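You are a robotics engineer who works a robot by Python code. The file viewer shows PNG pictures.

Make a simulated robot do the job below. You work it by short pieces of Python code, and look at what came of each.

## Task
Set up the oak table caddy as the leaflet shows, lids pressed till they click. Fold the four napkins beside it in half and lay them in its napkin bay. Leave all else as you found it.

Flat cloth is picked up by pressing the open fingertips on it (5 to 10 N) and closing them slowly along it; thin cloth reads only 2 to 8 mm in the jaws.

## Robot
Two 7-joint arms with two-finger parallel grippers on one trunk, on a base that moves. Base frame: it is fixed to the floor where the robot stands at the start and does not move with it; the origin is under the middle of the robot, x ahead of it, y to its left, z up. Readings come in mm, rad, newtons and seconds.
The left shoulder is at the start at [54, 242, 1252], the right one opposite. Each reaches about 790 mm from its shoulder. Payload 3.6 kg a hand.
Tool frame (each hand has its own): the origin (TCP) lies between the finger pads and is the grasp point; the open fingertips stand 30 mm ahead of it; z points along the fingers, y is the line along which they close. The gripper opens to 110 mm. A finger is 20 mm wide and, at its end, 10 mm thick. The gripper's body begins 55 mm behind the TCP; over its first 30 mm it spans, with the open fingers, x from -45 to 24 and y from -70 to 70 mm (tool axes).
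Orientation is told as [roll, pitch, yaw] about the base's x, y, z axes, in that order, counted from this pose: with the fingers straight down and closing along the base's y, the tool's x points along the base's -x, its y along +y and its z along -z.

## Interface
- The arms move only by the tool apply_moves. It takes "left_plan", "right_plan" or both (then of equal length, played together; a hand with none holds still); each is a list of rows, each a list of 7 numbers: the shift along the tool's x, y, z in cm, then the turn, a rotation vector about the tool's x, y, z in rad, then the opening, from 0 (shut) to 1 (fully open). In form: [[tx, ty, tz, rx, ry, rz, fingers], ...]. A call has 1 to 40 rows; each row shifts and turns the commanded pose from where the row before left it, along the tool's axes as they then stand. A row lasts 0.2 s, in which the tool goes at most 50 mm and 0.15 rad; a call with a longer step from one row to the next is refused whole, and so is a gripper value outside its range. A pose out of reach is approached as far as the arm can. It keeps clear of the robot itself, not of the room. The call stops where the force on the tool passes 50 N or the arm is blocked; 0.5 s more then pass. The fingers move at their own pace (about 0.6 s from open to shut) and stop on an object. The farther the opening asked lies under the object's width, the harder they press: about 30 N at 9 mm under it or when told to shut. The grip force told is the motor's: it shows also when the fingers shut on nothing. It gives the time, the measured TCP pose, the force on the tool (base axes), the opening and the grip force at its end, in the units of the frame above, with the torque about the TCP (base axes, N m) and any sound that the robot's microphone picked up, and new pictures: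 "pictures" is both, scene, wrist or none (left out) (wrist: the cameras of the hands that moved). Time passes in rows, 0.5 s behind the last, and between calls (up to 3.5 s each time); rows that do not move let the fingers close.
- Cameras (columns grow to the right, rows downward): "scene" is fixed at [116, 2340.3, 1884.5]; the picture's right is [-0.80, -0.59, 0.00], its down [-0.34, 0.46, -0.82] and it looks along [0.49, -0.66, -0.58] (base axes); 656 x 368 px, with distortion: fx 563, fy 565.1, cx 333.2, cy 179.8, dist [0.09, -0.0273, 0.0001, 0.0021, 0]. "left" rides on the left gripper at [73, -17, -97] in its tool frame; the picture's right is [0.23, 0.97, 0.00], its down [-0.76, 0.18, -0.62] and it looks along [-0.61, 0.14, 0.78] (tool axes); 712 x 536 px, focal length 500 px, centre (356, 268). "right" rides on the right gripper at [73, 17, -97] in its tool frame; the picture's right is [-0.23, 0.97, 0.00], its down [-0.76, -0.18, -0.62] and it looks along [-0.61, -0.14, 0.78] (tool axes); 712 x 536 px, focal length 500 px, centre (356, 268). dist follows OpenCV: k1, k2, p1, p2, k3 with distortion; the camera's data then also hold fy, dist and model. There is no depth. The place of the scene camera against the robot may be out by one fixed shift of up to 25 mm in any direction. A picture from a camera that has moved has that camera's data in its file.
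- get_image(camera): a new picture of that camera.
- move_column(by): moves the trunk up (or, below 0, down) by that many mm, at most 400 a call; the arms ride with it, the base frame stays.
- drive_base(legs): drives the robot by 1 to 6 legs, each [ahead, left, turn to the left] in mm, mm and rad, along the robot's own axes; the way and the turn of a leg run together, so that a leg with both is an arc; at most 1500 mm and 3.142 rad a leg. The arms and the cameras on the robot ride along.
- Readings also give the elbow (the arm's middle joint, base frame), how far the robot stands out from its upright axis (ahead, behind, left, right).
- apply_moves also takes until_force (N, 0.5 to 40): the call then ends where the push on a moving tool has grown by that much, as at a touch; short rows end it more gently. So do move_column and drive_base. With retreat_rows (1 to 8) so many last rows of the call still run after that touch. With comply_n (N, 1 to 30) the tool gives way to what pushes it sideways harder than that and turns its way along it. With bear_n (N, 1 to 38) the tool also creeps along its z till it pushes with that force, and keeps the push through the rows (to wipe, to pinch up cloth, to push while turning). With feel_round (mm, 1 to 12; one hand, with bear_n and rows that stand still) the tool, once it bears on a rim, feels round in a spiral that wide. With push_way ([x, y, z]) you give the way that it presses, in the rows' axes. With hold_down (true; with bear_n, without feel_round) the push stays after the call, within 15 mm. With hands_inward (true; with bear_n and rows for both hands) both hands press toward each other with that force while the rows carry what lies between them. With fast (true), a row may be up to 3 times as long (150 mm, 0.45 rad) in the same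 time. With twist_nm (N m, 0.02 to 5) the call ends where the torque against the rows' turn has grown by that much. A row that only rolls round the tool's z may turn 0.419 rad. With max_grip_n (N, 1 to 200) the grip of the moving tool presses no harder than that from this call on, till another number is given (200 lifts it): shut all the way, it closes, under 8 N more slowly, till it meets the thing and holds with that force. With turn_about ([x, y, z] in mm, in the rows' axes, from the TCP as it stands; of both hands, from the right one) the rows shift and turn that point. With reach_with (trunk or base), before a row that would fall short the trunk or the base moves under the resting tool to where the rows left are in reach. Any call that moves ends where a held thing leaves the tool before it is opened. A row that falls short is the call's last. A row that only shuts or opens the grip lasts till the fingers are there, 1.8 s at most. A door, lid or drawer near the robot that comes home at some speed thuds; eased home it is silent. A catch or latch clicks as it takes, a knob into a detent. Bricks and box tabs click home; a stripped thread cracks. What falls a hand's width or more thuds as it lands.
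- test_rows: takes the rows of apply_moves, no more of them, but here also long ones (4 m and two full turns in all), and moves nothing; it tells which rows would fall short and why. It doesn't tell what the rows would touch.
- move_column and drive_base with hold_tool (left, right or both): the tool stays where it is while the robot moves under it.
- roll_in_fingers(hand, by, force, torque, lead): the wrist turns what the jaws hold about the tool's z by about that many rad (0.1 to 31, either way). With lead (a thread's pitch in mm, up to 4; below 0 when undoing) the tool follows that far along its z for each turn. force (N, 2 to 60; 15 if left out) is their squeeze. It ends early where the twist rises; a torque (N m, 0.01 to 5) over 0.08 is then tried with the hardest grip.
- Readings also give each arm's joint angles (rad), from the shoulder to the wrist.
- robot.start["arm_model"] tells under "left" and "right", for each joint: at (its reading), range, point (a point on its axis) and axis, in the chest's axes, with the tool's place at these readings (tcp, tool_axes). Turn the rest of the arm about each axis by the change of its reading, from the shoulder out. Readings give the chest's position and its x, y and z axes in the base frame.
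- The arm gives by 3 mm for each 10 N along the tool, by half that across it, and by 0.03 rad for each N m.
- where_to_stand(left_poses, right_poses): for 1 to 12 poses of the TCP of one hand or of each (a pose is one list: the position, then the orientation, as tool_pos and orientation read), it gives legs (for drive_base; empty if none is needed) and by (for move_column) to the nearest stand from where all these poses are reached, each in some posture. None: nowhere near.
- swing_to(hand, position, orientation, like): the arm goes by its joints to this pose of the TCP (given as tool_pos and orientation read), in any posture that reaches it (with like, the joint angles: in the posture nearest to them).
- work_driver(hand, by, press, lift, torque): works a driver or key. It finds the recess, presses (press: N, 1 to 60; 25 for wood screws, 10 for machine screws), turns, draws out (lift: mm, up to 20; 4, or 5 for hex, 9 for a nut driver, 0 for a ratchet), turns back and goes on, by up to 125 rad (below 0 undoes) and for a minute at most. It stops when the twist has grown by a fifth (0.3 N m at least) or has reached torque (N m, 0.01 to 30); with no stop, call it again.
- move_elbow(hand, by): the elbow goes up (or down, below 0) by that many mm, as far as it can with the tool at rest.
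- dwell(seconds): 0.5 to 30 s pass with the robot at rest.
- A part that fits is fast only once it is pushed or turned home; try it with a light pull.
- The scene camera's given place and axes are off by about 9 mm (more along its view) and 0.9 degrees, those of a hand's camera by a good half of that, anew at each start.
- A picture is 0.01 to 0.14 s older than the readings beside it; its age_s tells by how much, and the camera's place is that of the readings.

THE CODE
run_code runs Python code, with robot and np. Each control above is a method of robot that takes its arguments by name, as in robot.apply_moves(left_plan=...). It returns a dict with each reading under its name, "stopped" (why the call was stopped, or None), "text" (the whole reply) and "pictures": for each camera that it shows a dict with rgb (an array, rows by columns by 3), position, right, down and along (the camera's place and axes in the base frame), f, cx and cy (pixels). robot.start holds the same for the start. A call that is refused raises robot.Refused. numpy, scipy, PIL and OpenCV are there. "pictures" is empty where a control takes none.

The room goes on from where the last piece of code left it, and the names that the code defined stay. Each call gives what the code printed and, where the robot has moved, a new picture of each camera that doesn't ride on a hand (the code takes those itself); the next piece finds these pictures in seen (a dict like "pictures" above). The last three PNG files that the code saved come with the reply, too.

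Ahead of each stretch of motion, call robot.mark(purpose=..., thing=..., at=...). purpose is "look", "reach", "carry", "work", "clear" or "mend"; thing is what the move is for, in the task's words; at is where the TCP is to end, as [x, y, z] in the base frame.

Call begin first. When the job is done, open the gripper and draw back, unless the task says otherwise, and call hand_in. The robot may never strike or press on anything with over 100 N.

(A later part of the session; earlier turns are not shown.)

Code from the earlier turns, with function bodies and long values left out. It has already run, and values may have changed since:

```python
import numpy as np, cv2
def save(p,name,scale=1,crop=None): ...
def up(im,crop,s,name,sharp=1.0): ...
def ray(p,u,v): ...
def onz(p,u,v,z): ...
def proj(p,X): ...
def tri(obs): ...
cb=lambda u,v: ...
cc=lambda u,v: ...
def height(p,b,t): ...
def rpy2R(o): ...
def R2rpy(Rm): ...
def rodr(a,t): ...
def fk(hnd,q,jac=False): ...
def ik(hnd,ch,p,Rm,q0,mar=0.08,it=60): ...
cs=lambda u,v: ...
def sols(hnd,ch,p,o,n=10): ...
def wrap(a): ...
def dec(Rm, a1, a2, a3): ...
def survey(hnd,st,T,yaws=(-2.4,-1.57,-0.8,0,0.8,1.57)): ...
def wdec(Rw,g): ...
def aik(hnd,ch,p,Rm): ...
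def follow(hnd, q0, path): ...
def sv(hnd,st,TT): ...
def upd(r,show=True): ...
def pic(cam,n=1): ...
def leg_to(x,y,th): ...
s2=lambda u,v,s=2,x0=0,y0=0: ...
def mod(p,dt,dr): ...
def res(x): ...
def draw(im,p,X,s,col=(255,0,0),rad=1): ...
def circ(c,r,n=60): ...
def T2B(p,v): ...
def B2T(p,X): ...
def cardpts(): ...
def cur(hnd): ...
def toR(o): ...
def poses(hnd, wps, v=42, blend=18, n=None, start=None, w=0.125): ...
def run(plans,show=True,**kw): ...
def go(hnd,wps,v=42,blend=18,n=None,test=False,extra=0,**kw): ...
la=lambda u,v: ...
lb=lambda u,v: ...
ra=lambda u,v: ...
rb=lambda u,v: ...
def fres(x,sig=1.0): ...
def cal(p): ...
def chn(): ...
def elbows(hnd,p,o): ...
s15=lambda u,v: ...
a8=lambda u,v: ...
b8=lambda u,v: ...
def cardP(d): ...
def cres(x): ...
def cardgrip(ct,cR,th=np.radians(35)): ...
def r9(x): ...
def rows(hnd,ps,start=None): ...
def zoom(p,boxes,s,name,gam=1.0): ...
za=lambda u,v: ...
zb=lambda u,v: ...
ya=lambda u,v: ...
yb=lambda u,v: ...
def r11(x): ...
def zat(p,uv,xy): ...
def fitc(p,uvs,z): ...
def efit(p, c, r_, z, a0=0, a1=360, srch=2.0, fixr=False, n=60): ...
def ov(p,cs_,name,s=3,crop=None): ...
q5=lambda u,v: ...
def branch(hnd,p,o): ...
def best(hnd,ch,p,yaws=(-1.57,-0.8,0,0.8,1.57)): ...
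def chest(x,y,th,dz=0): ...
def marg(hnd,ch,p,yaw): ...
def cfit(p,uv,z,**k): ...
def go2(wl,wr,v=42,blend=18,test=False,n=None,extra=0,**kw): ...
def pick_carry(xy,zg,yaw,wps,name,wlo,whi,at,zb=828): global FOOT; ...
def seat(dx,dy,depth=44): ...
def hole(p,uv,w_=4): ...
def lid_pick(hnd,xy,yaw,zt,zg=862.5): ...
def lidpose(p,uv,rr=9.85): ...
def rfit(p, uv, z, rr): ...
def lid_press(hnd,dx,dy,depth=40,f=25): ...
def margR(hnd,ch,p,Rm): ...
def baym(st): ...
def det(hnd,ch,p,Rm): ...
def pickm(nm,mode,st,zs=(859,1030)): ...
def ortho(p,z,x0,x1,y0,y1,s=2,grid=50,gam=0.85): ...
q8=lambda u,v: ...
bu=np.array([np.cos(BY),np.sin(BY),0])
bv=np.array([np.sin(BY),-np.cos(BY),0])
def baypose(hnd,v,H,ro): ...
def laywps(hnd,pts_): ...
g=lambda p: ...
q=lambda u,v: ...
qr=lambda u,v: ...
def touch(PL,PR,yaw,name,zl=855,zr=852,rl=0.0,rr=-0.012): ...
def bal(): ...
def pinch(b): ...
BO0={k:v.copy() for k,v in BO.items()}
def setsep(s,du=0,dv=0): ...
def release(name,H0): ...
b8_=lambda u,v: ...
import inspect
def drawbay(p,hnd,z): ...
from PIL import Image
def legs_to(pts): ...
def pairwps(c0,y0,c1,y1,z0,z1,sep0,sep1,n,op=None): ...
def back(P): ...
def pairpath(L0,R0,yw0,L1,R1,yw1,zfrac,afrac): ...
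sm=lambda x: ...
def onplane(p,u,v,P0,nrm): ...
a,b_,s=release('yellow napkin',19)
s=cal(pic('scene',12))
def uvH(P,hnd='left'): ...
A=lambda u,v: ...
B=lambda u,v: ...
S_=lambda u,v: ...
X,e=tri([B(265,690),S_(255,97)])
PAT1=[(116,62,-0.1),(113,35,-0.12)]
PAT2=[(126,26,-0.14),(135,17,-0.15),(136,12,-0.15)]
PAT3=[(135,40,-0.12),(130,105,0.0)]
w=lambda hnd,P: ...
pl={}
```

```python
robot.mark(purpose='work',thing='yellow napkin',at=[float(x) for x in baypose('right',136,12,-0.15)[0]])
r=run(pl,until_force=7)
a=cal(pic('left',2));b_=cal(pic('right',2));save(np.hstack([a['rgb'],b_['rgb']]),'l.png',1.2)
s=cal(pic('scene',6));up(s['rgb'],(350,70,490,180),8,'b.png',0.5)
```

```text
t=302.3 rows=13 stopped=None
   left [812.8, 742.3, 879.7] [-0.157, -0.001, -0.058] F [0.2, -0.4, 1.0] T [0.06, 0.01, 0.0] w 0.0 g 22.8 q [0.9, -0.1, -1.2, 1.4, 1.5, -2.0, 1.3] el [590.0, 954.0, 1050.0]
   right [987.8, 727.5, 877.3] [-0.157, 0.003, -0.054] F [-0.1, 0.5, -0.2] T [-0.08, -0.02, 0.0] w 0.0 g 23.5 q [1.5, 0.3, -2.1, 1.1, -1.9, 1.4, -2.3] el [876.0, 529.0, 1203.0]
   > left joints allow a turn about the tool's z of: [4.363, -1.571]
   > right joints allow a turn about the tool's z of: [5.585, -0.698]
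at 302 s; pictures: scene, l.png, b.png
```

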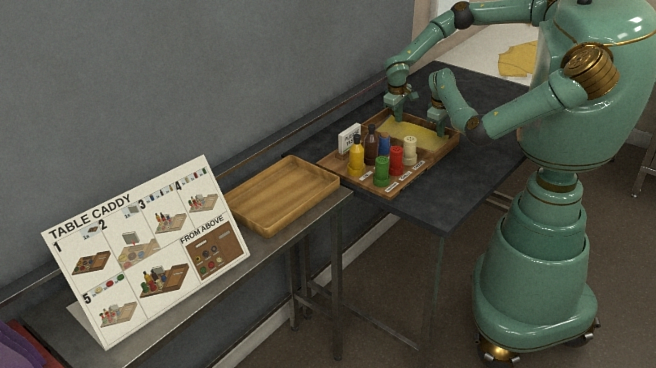

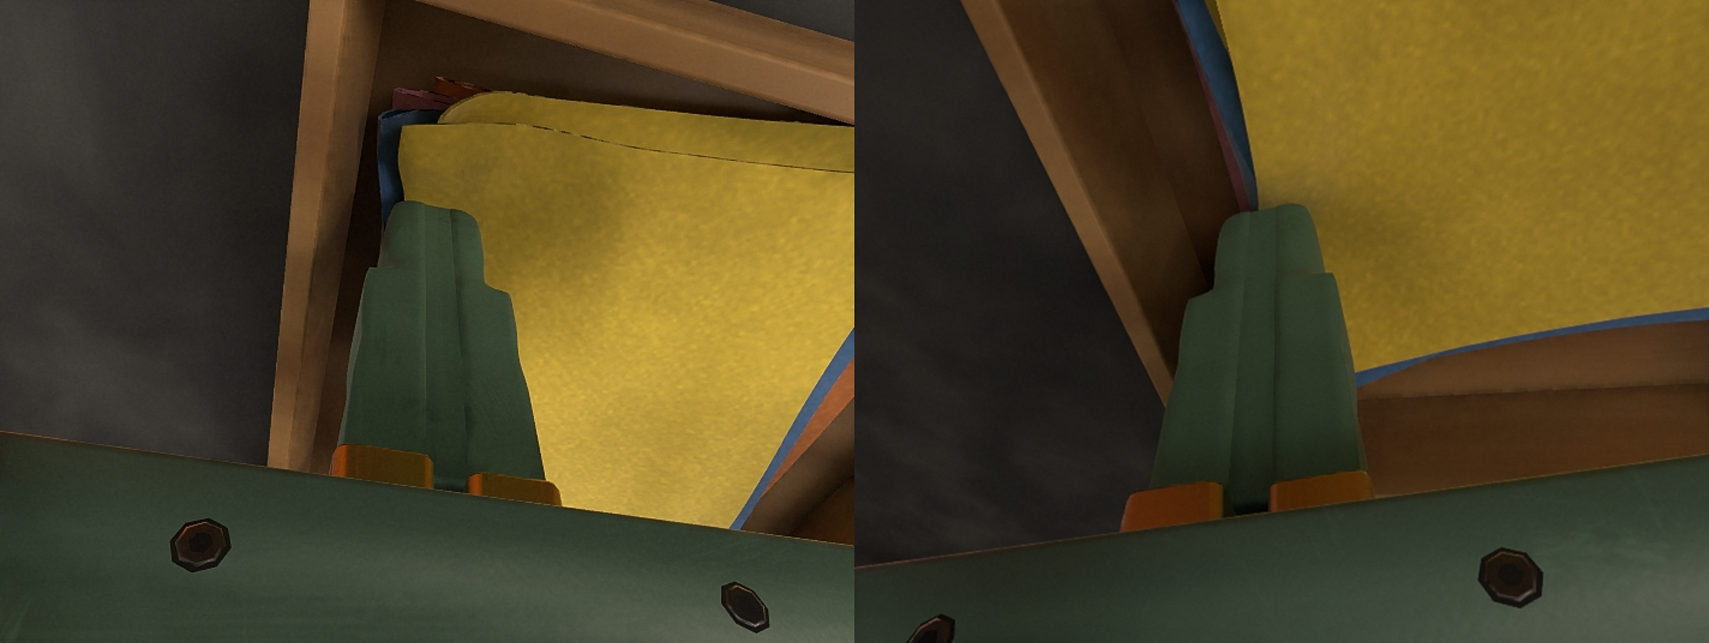

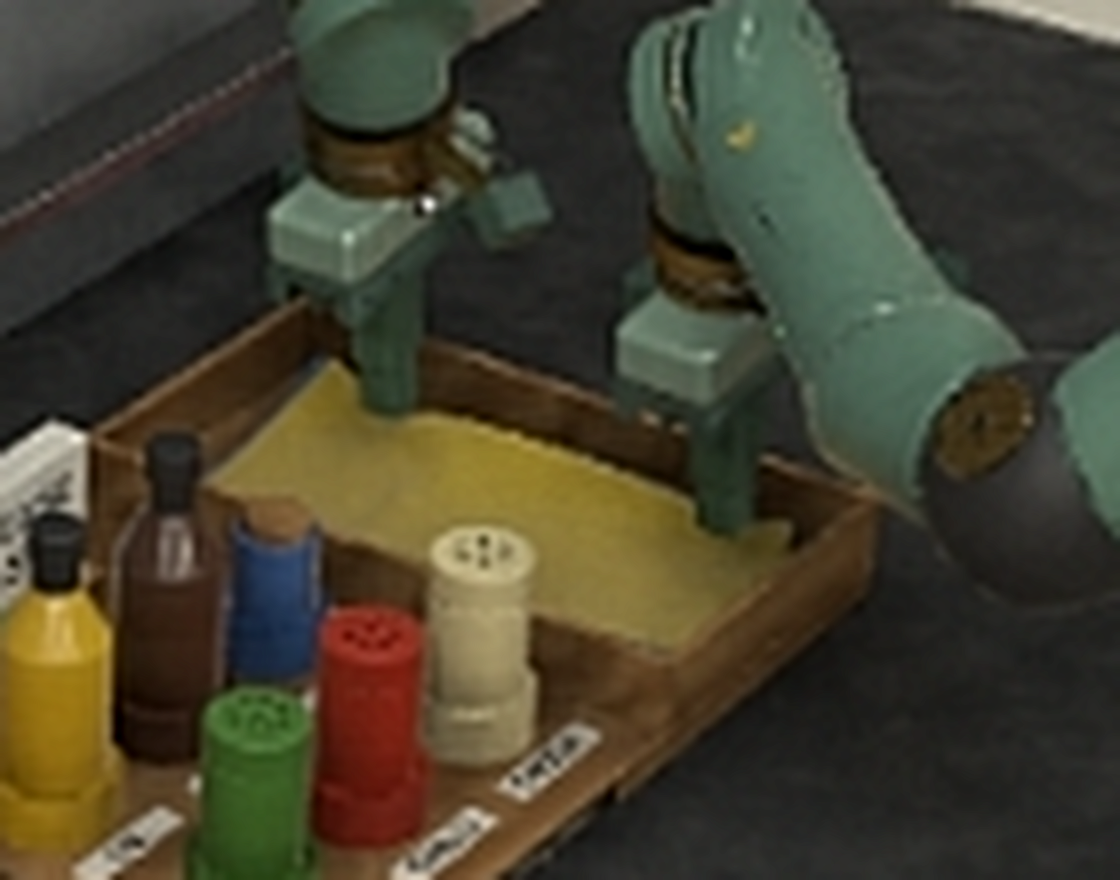

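```python
r=run({'left':[[0,0,0.1,0,0,0,0]]+[[0]*7]*2,'right':[[0,0,0.2,0,0,0,0]]+[[0]*7]*2},bear_n=4)
robot.mark(purpose='clear',thing='yellow napkin',at=[float(x) for x in baypose('right',130,140,0)[0]])
pl={}
for hnd in('left','right'):
    p1=poses(hnd,w(hnd,[(136,45,-0.13),(130,140,0)]),v=22,blend=6,n=9)
    p1=[(p,R_,0 if i<4 else min(1,(i-3)*0.12)) for i,(p,R_,_) in enumerate(p1)]
    pl[hnd]=rows(hnd,p1)
r=run(pl)
a=cal(pic('left',2));b_=cal(pic('right',2));save(np.hstack([a['rgb'],b_['rgb']]),'l.png',1.2)
s=cal(pic('scene',12));up(s['rgb'],(370,100,470,160),14,'b.png',0.5)
```

```text
t=303.3 rows=3 stopped=None
   left [812.8, 741.7, 877.6] [-0.155, -0.003, -0.058] F [0.2, -0.4, 0.6] T [0.04, -0.01, 0.0] w 0.0 g 23.2 q [0.9, -0.1, -1.2, 1.4, 1.5, -2.0, 1.3] el [590.0, 954.0, 1049.0]
   right [988.0, 727.0, 871.0] [-0.157, 0.003, -0.054] F [-0.3, 0.1, 2.0] T [-0.05, 0.02, 0.0] w 0.0 g 23.9 q [1.5, 0.3, -2.1, 1.1, -1.9, 1.4, -2.3] el [875.0, 530.0, 1198.0]
   > left joints allow a turn about the tool's z of: [4.363, -1.571]
   > right joints allow a turn about the tool's z of: [5.585, -0.698]
t=305.6 rows=9 stopped=None
   left [812.7, 745.5, 1007.9] [-0.005, 0.003, -0.051] F [0.1, -0.2, -0.3] T [0.03, 0.02, 0.0] w 65.7 g 0.1 q [1.2, -0.1, -1.3, 1.5, 2.0, -2.3, 1.8] el [640.0, 971.0, 1137.0]
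   right [988.4, 730.4, 1004.3] [0.005, -0.001, -0.051] F [0.0, 0.3, -0.7] T [-0.03, -0.01, 0.0] w 66.0 g 0.1 q [1.8, 0.5, -2.0, 1.4, -1.8, 1.5, -2.2] el [888.0, 471.0, 1278.0]
   > left joints allow a turn about the tool's z of: [5.061, -2.094]
   > right joints allow a turn about the tool's z of: [5.585, -0.698]
at 306 s; pictures: scene, l.png, b.png
```

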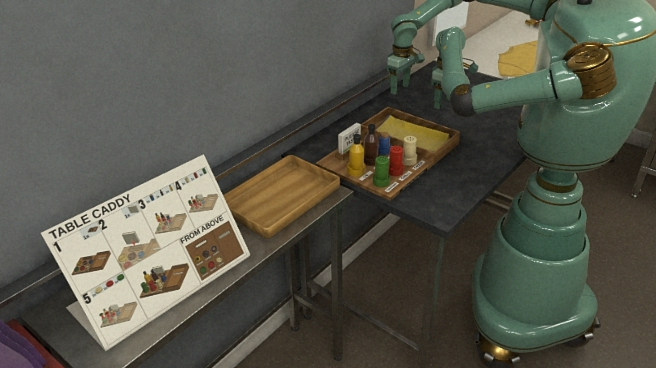

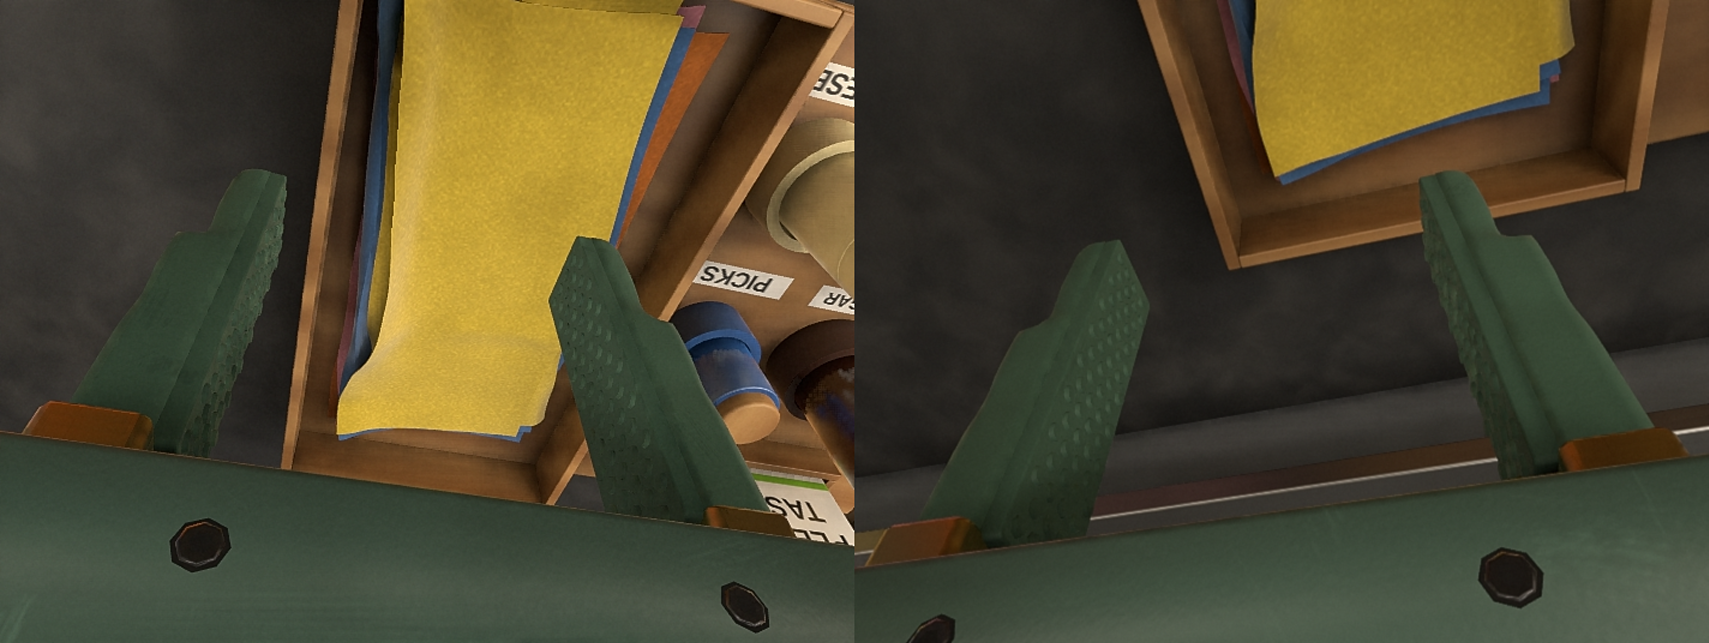

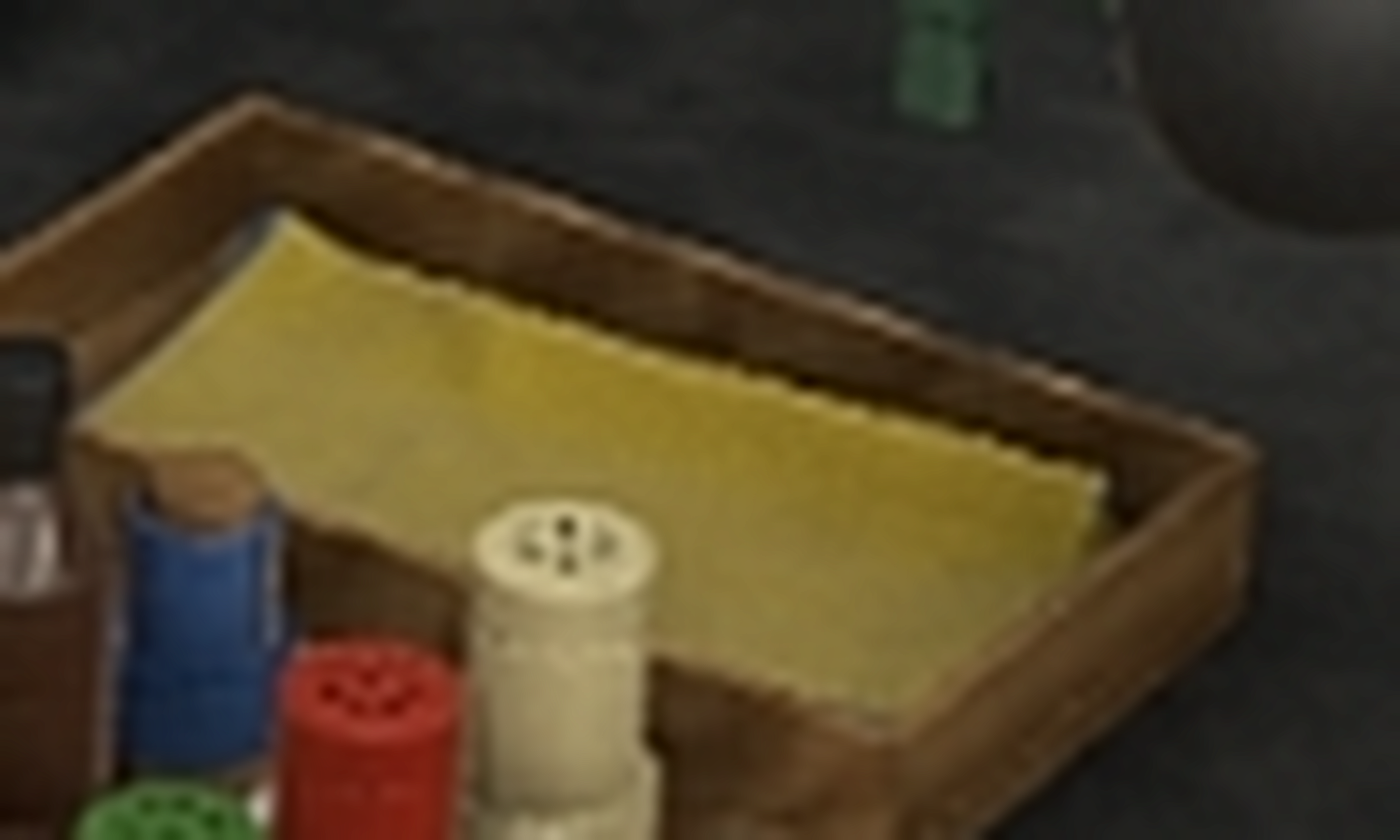

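```python
S_=lambda u,v:(s,*s2(u,v,14,370,100))
X,e=tri([(b_,*qr(1279,177)),S_(283,212)]);print('far top',uvH(X,'right'),e)
sil=[(283,212),(350,255),(450,290),(600,335),(750,378),(900,420),(1100,475)]
ss=np.array([[np.interp(x,[p[0] for p in sil],[p[0] for p in sil]),np.interp(x,[p[0] for p in sil],[p[1] for p in sil])] for x in range(283,1101,4)])
for (u,v) in [(404,5),(400,100),(394,200),(388,290),(375,345),(340,400)]:
    best=min((tri([(a,*q(u,v)),S_(*p_)]) for p_ in ss),key=lambda t:t[1][0]);print((u,v),uvH(best[0]),best[1])
Image.fromarray(np.hstack([ortho(a,862,740,1080,680,900,s=2.5),ortho(b_,859,740,1080,680,900,s=2.5)])).save('o.png')
up(s['rgb'],(305,95,475,210),8,'b.png',0.5)
up(s['rgb'],(35,150,255,355),6,'t.png',0.5)
```

```text
far top (222.1, 136.7, 28.1) [1.1, 1.1]
(404, 5) (-14.8, 145.0, 31.6) [0.2, 0.2]
(400, 100) (16.9, 139.9, 32.0) [0.1, 0.1]
(394, 200) (58.0, 134.1, 32.1) [0.1, 0.1]
(388, 290) (103.6, 128.0, 32.4) [0.0, 0.0]
(375, 345) (140.4, 127.9, 30.0) [0.1, 0.1]
(340, 400) (192.9, 139.3, 21.0) [0.1, 0.1]
at 306 s; pictures: o.png, b.png, t.png
```

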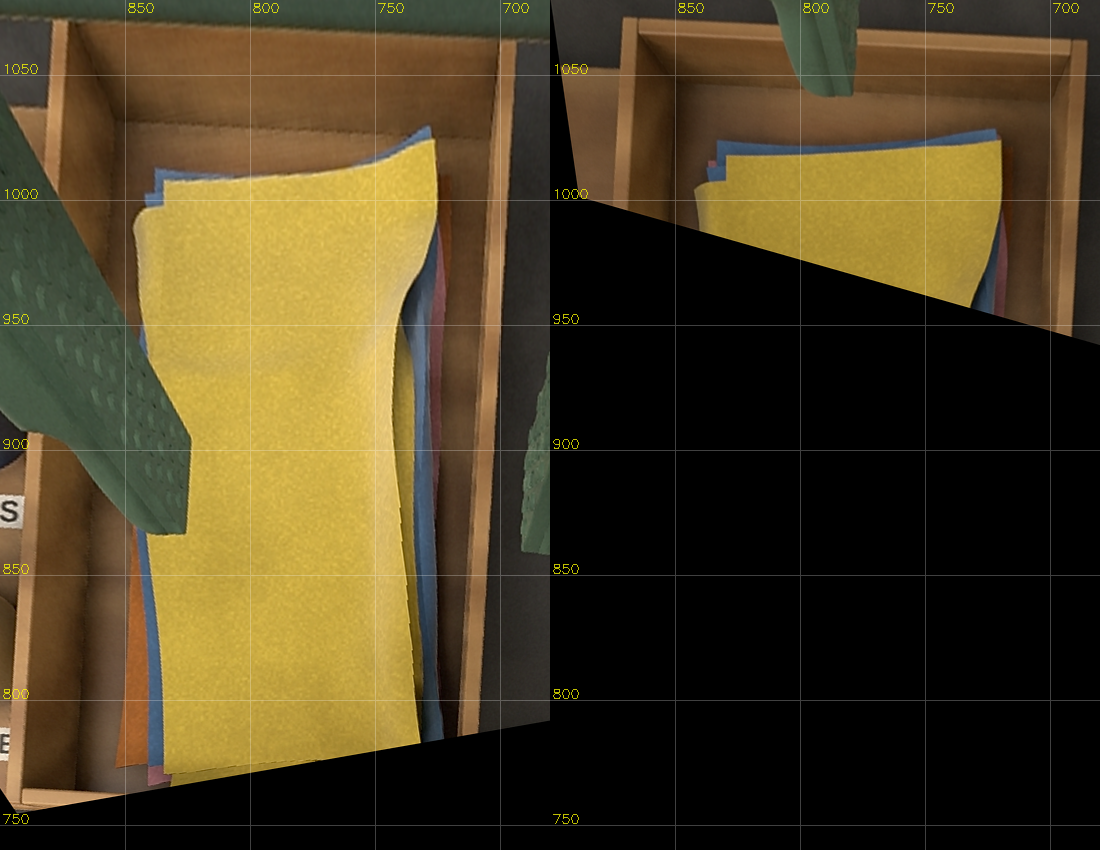

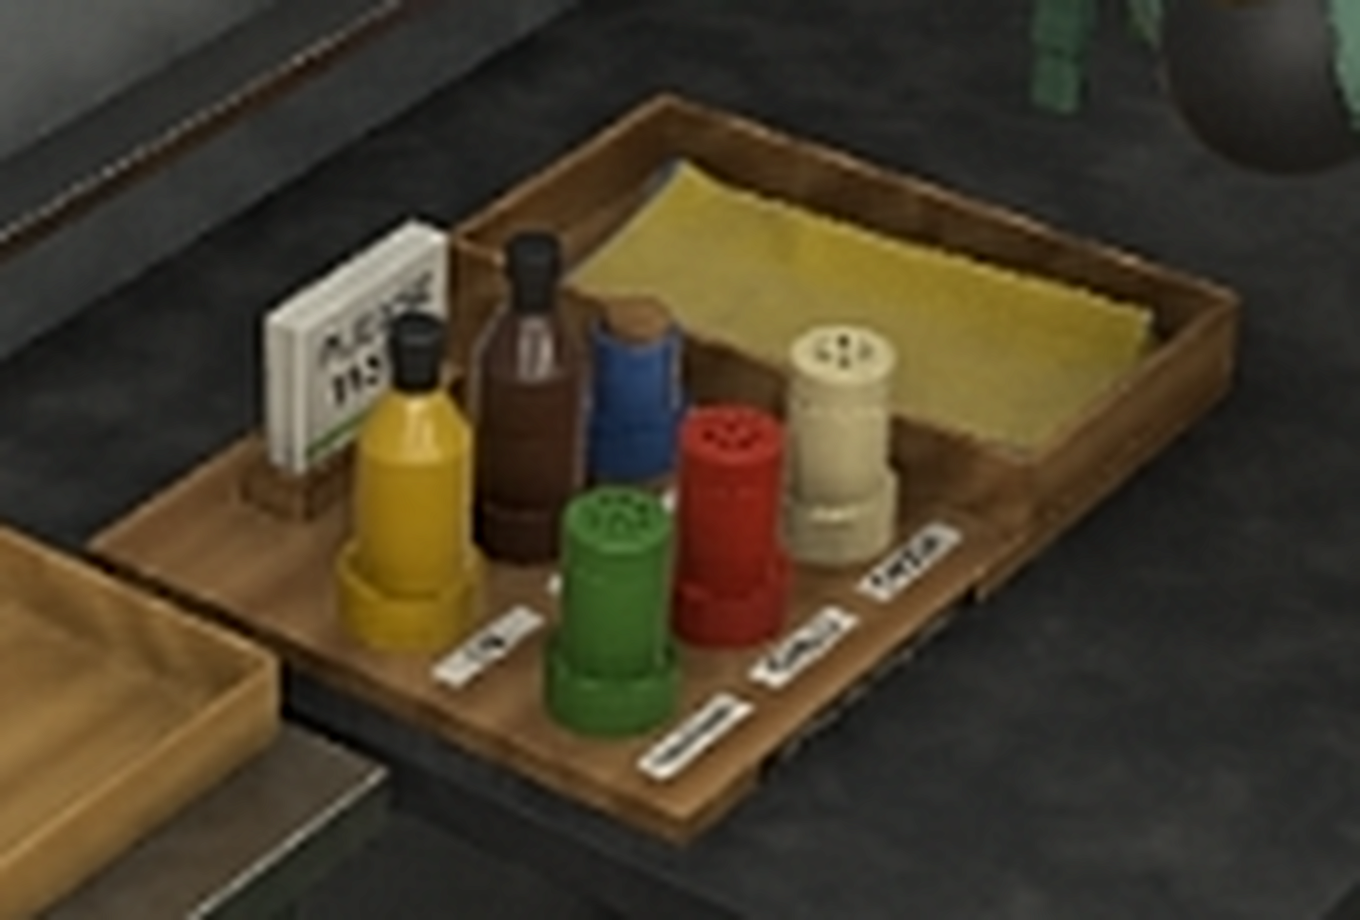

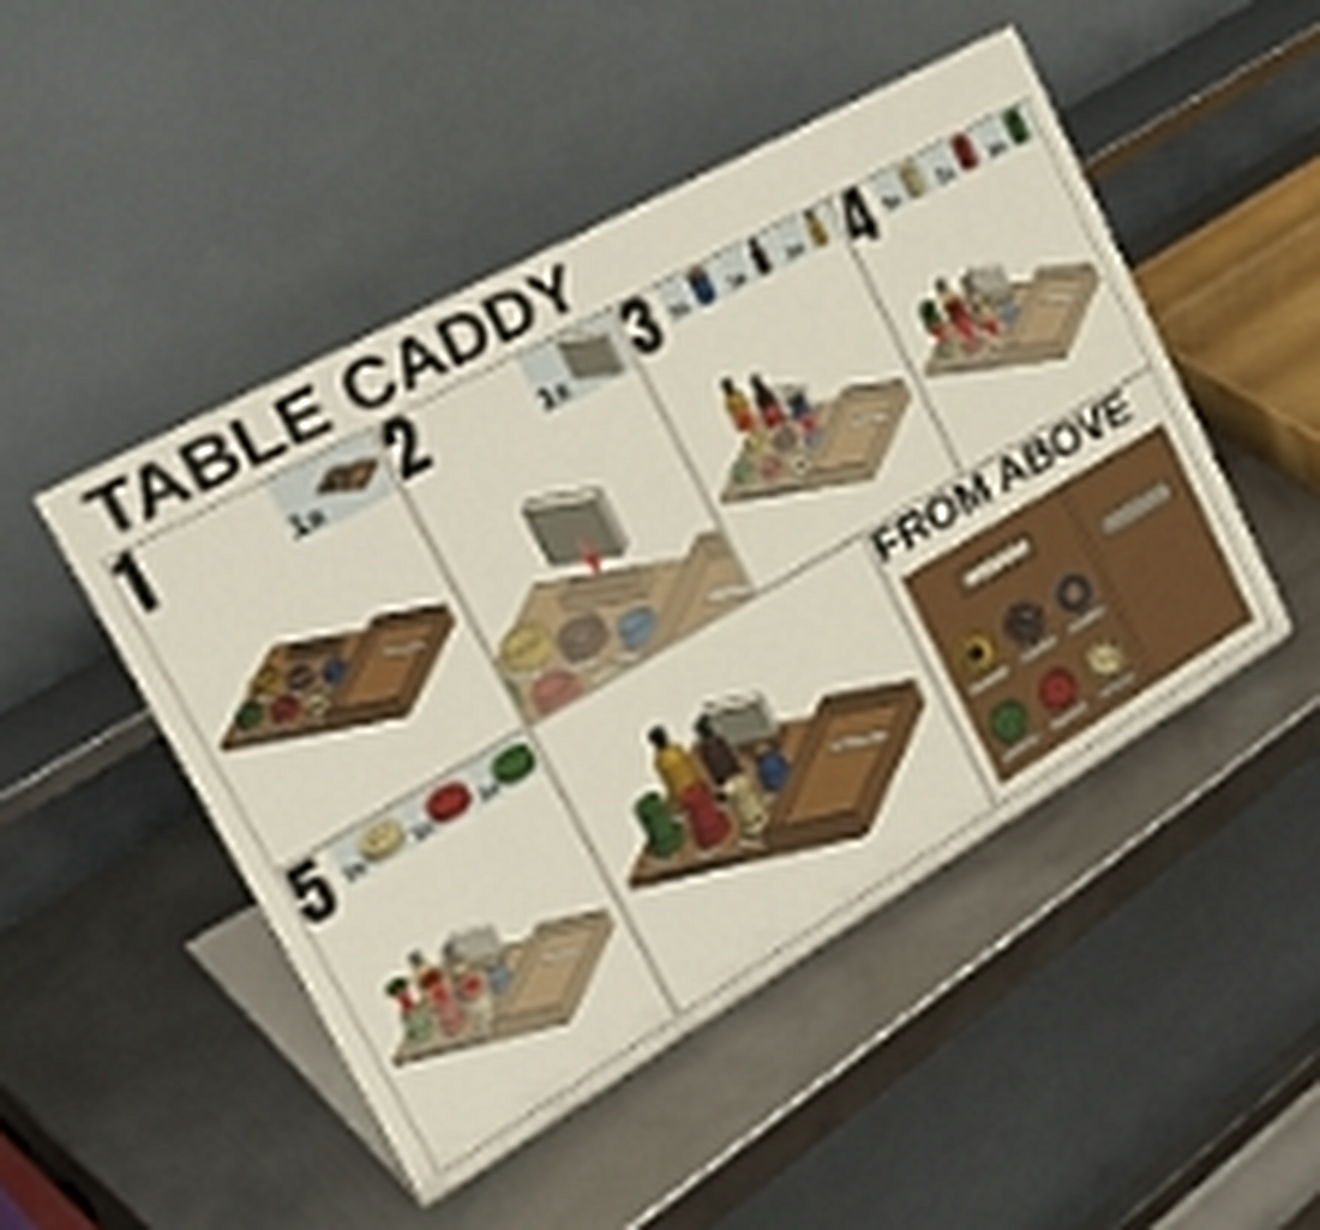

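```python
wl=[([765,680,1075],-0.1,110)];wr=[([915,590,1075],-0.1,110)]
go2(wl,wr,v=36,test=True)
robot.mark(purpose='clear',thing='table caddy',at=[915,590,1075])
r=go2(wl,wr,v=36,extra=1)
a=cal(pic('left',2));b_=cal(pic('right',2));save(np.hstack([a['rgb'],b_['rgb']]),'l.png',1.2)
s=cal(pic('scene',12));up(s['rgb'],(305,95,475,210),8,'b.png',0.5)
s0=robot.start['pictures']['scene']['rgb'] if 'scene' in robot.start['pictures'] else None
if s0 is not None: Image.fromarray(np.vstack([s0,s['rgb']])).resize((1312,1472),Image.LANCZOS).save('t.png')
```

```text
every row is in reach
t=307.4 rows=8 stopped=None
   left [765.7, 678.9, 1074.0] [0.003, -0.005, -0.099] F [0.2, -0.1, -0.1] T [0.01, 0.03, 0.0] w 109.9 g 0.0 q [1.5, -0.2, -1.4, 1.6, 2.2, -2.3, 2.1] el [665.0, 942.0, 1199.0]
   right [914.5, 589.9, 1075.6] [0.002, 0.0, -0.099] F [-0.6, 0.3, -0.2] T [-0.04, -0.08, 0.0] w 109.9 g 0.1 q [2.1, 1.0, -2.0, 2.0, -1.9, 1.6, -2.1] el [847.0, 313.0, 1318.0]
   > left joints allow a turn about the tool's z of: [5.411, -1.92]
   > right joints allow a turn about the tool's z of: [5.236, -0.873]
at 307 s; pictures: scene, l.png, b.png, t.png
```

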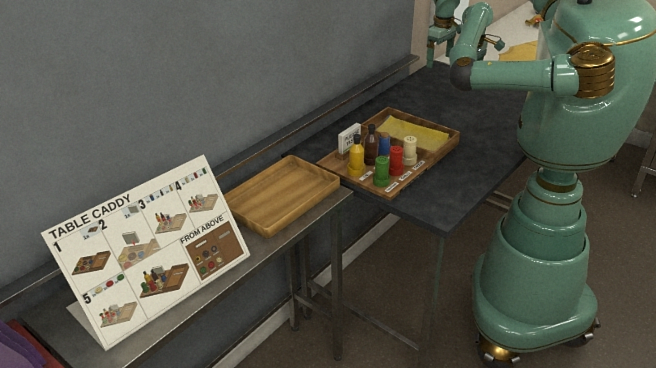

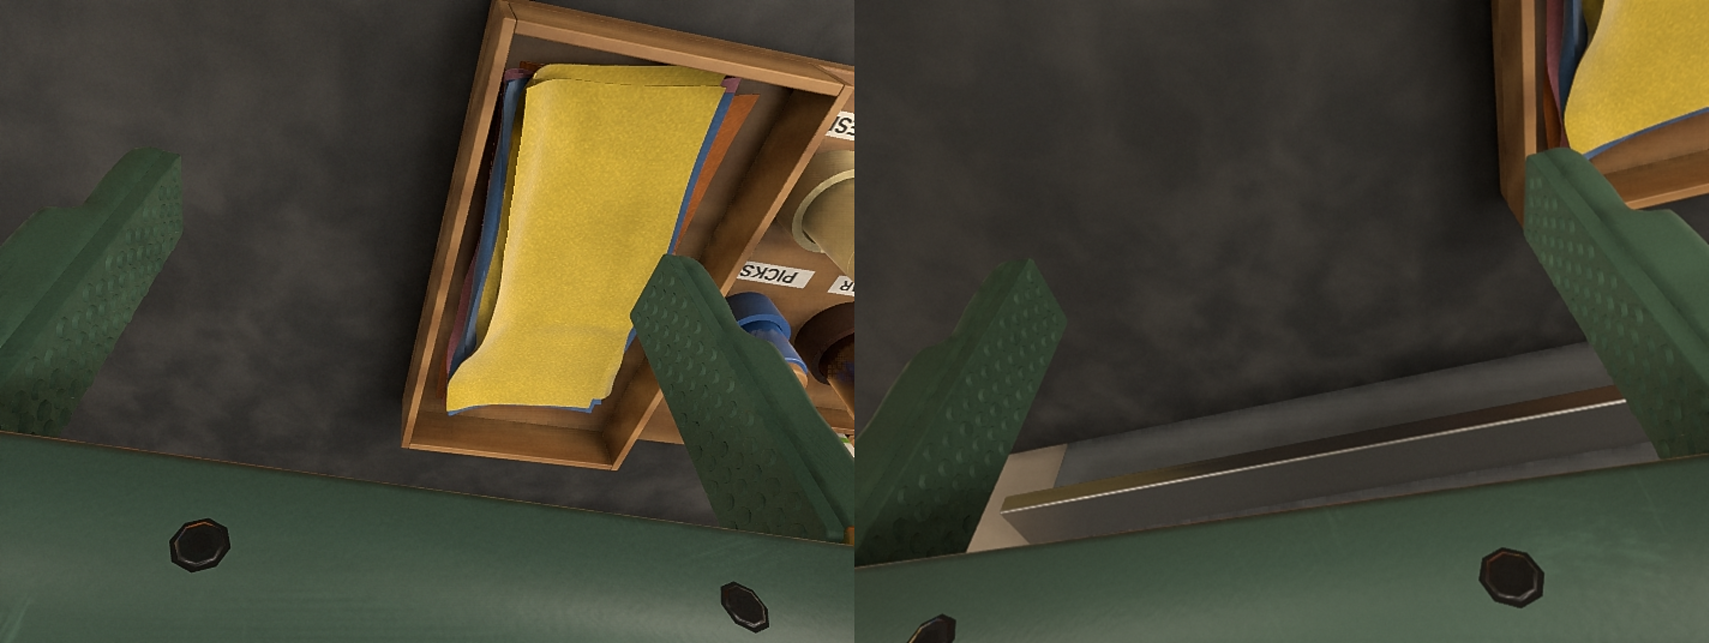

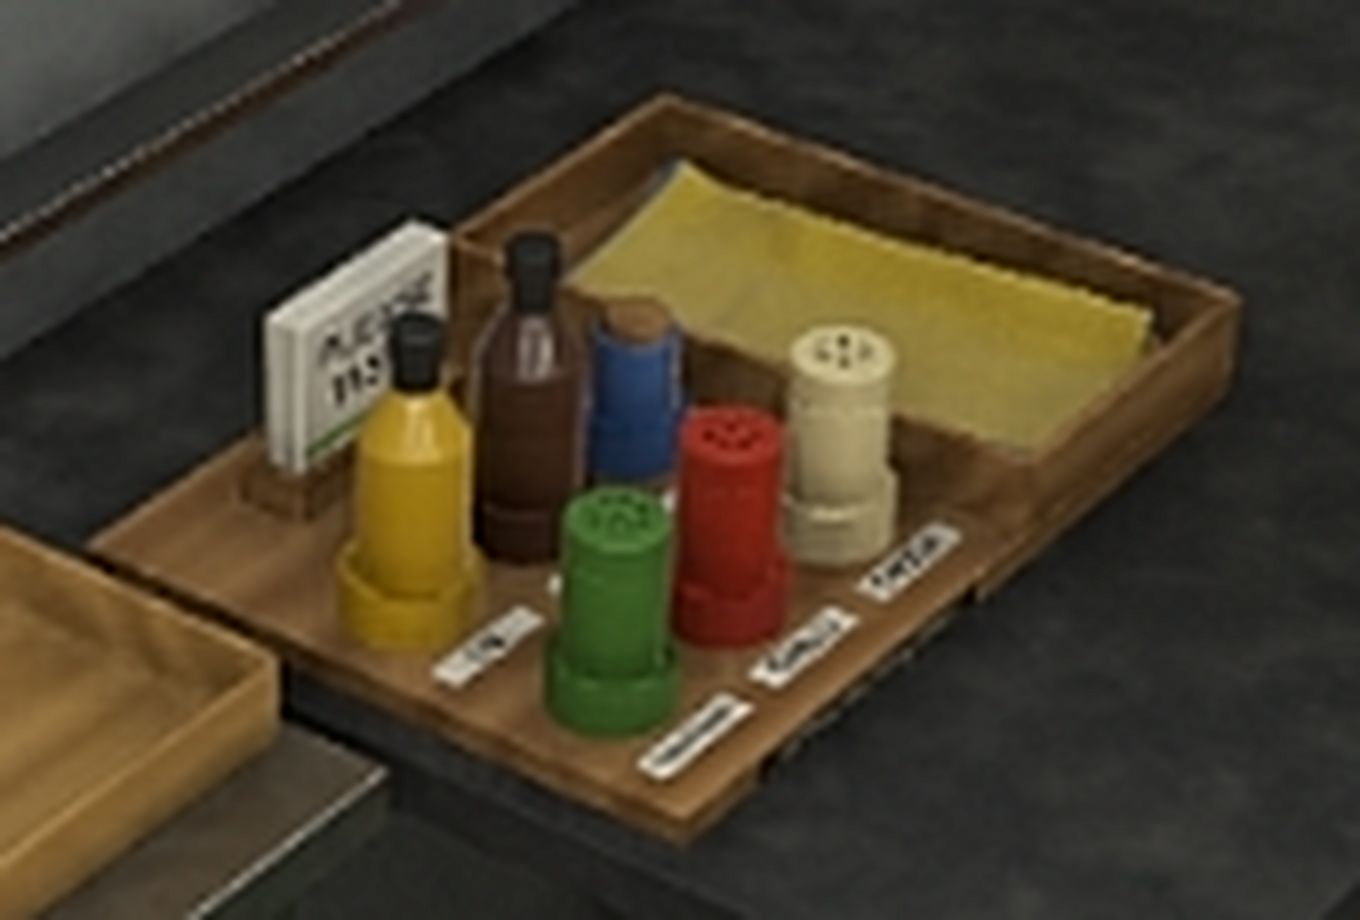

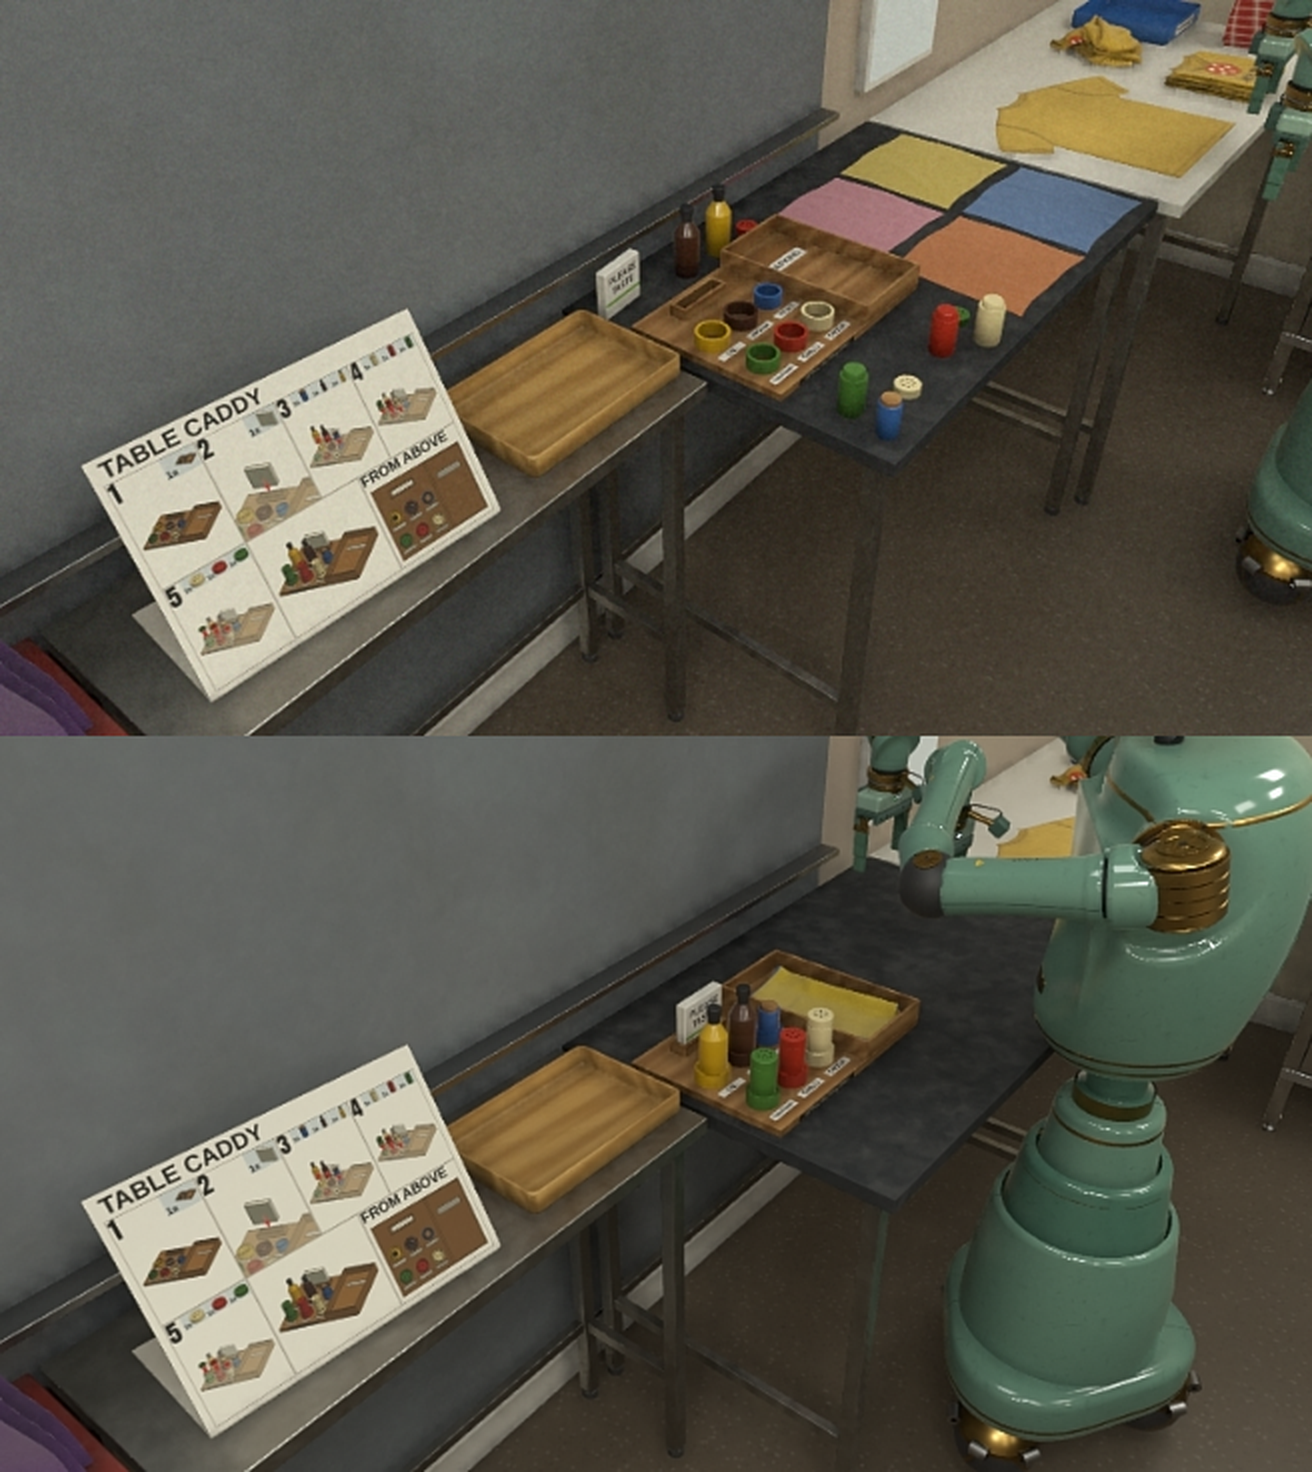

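Request:
hand_in()

```text
Handed in.
```

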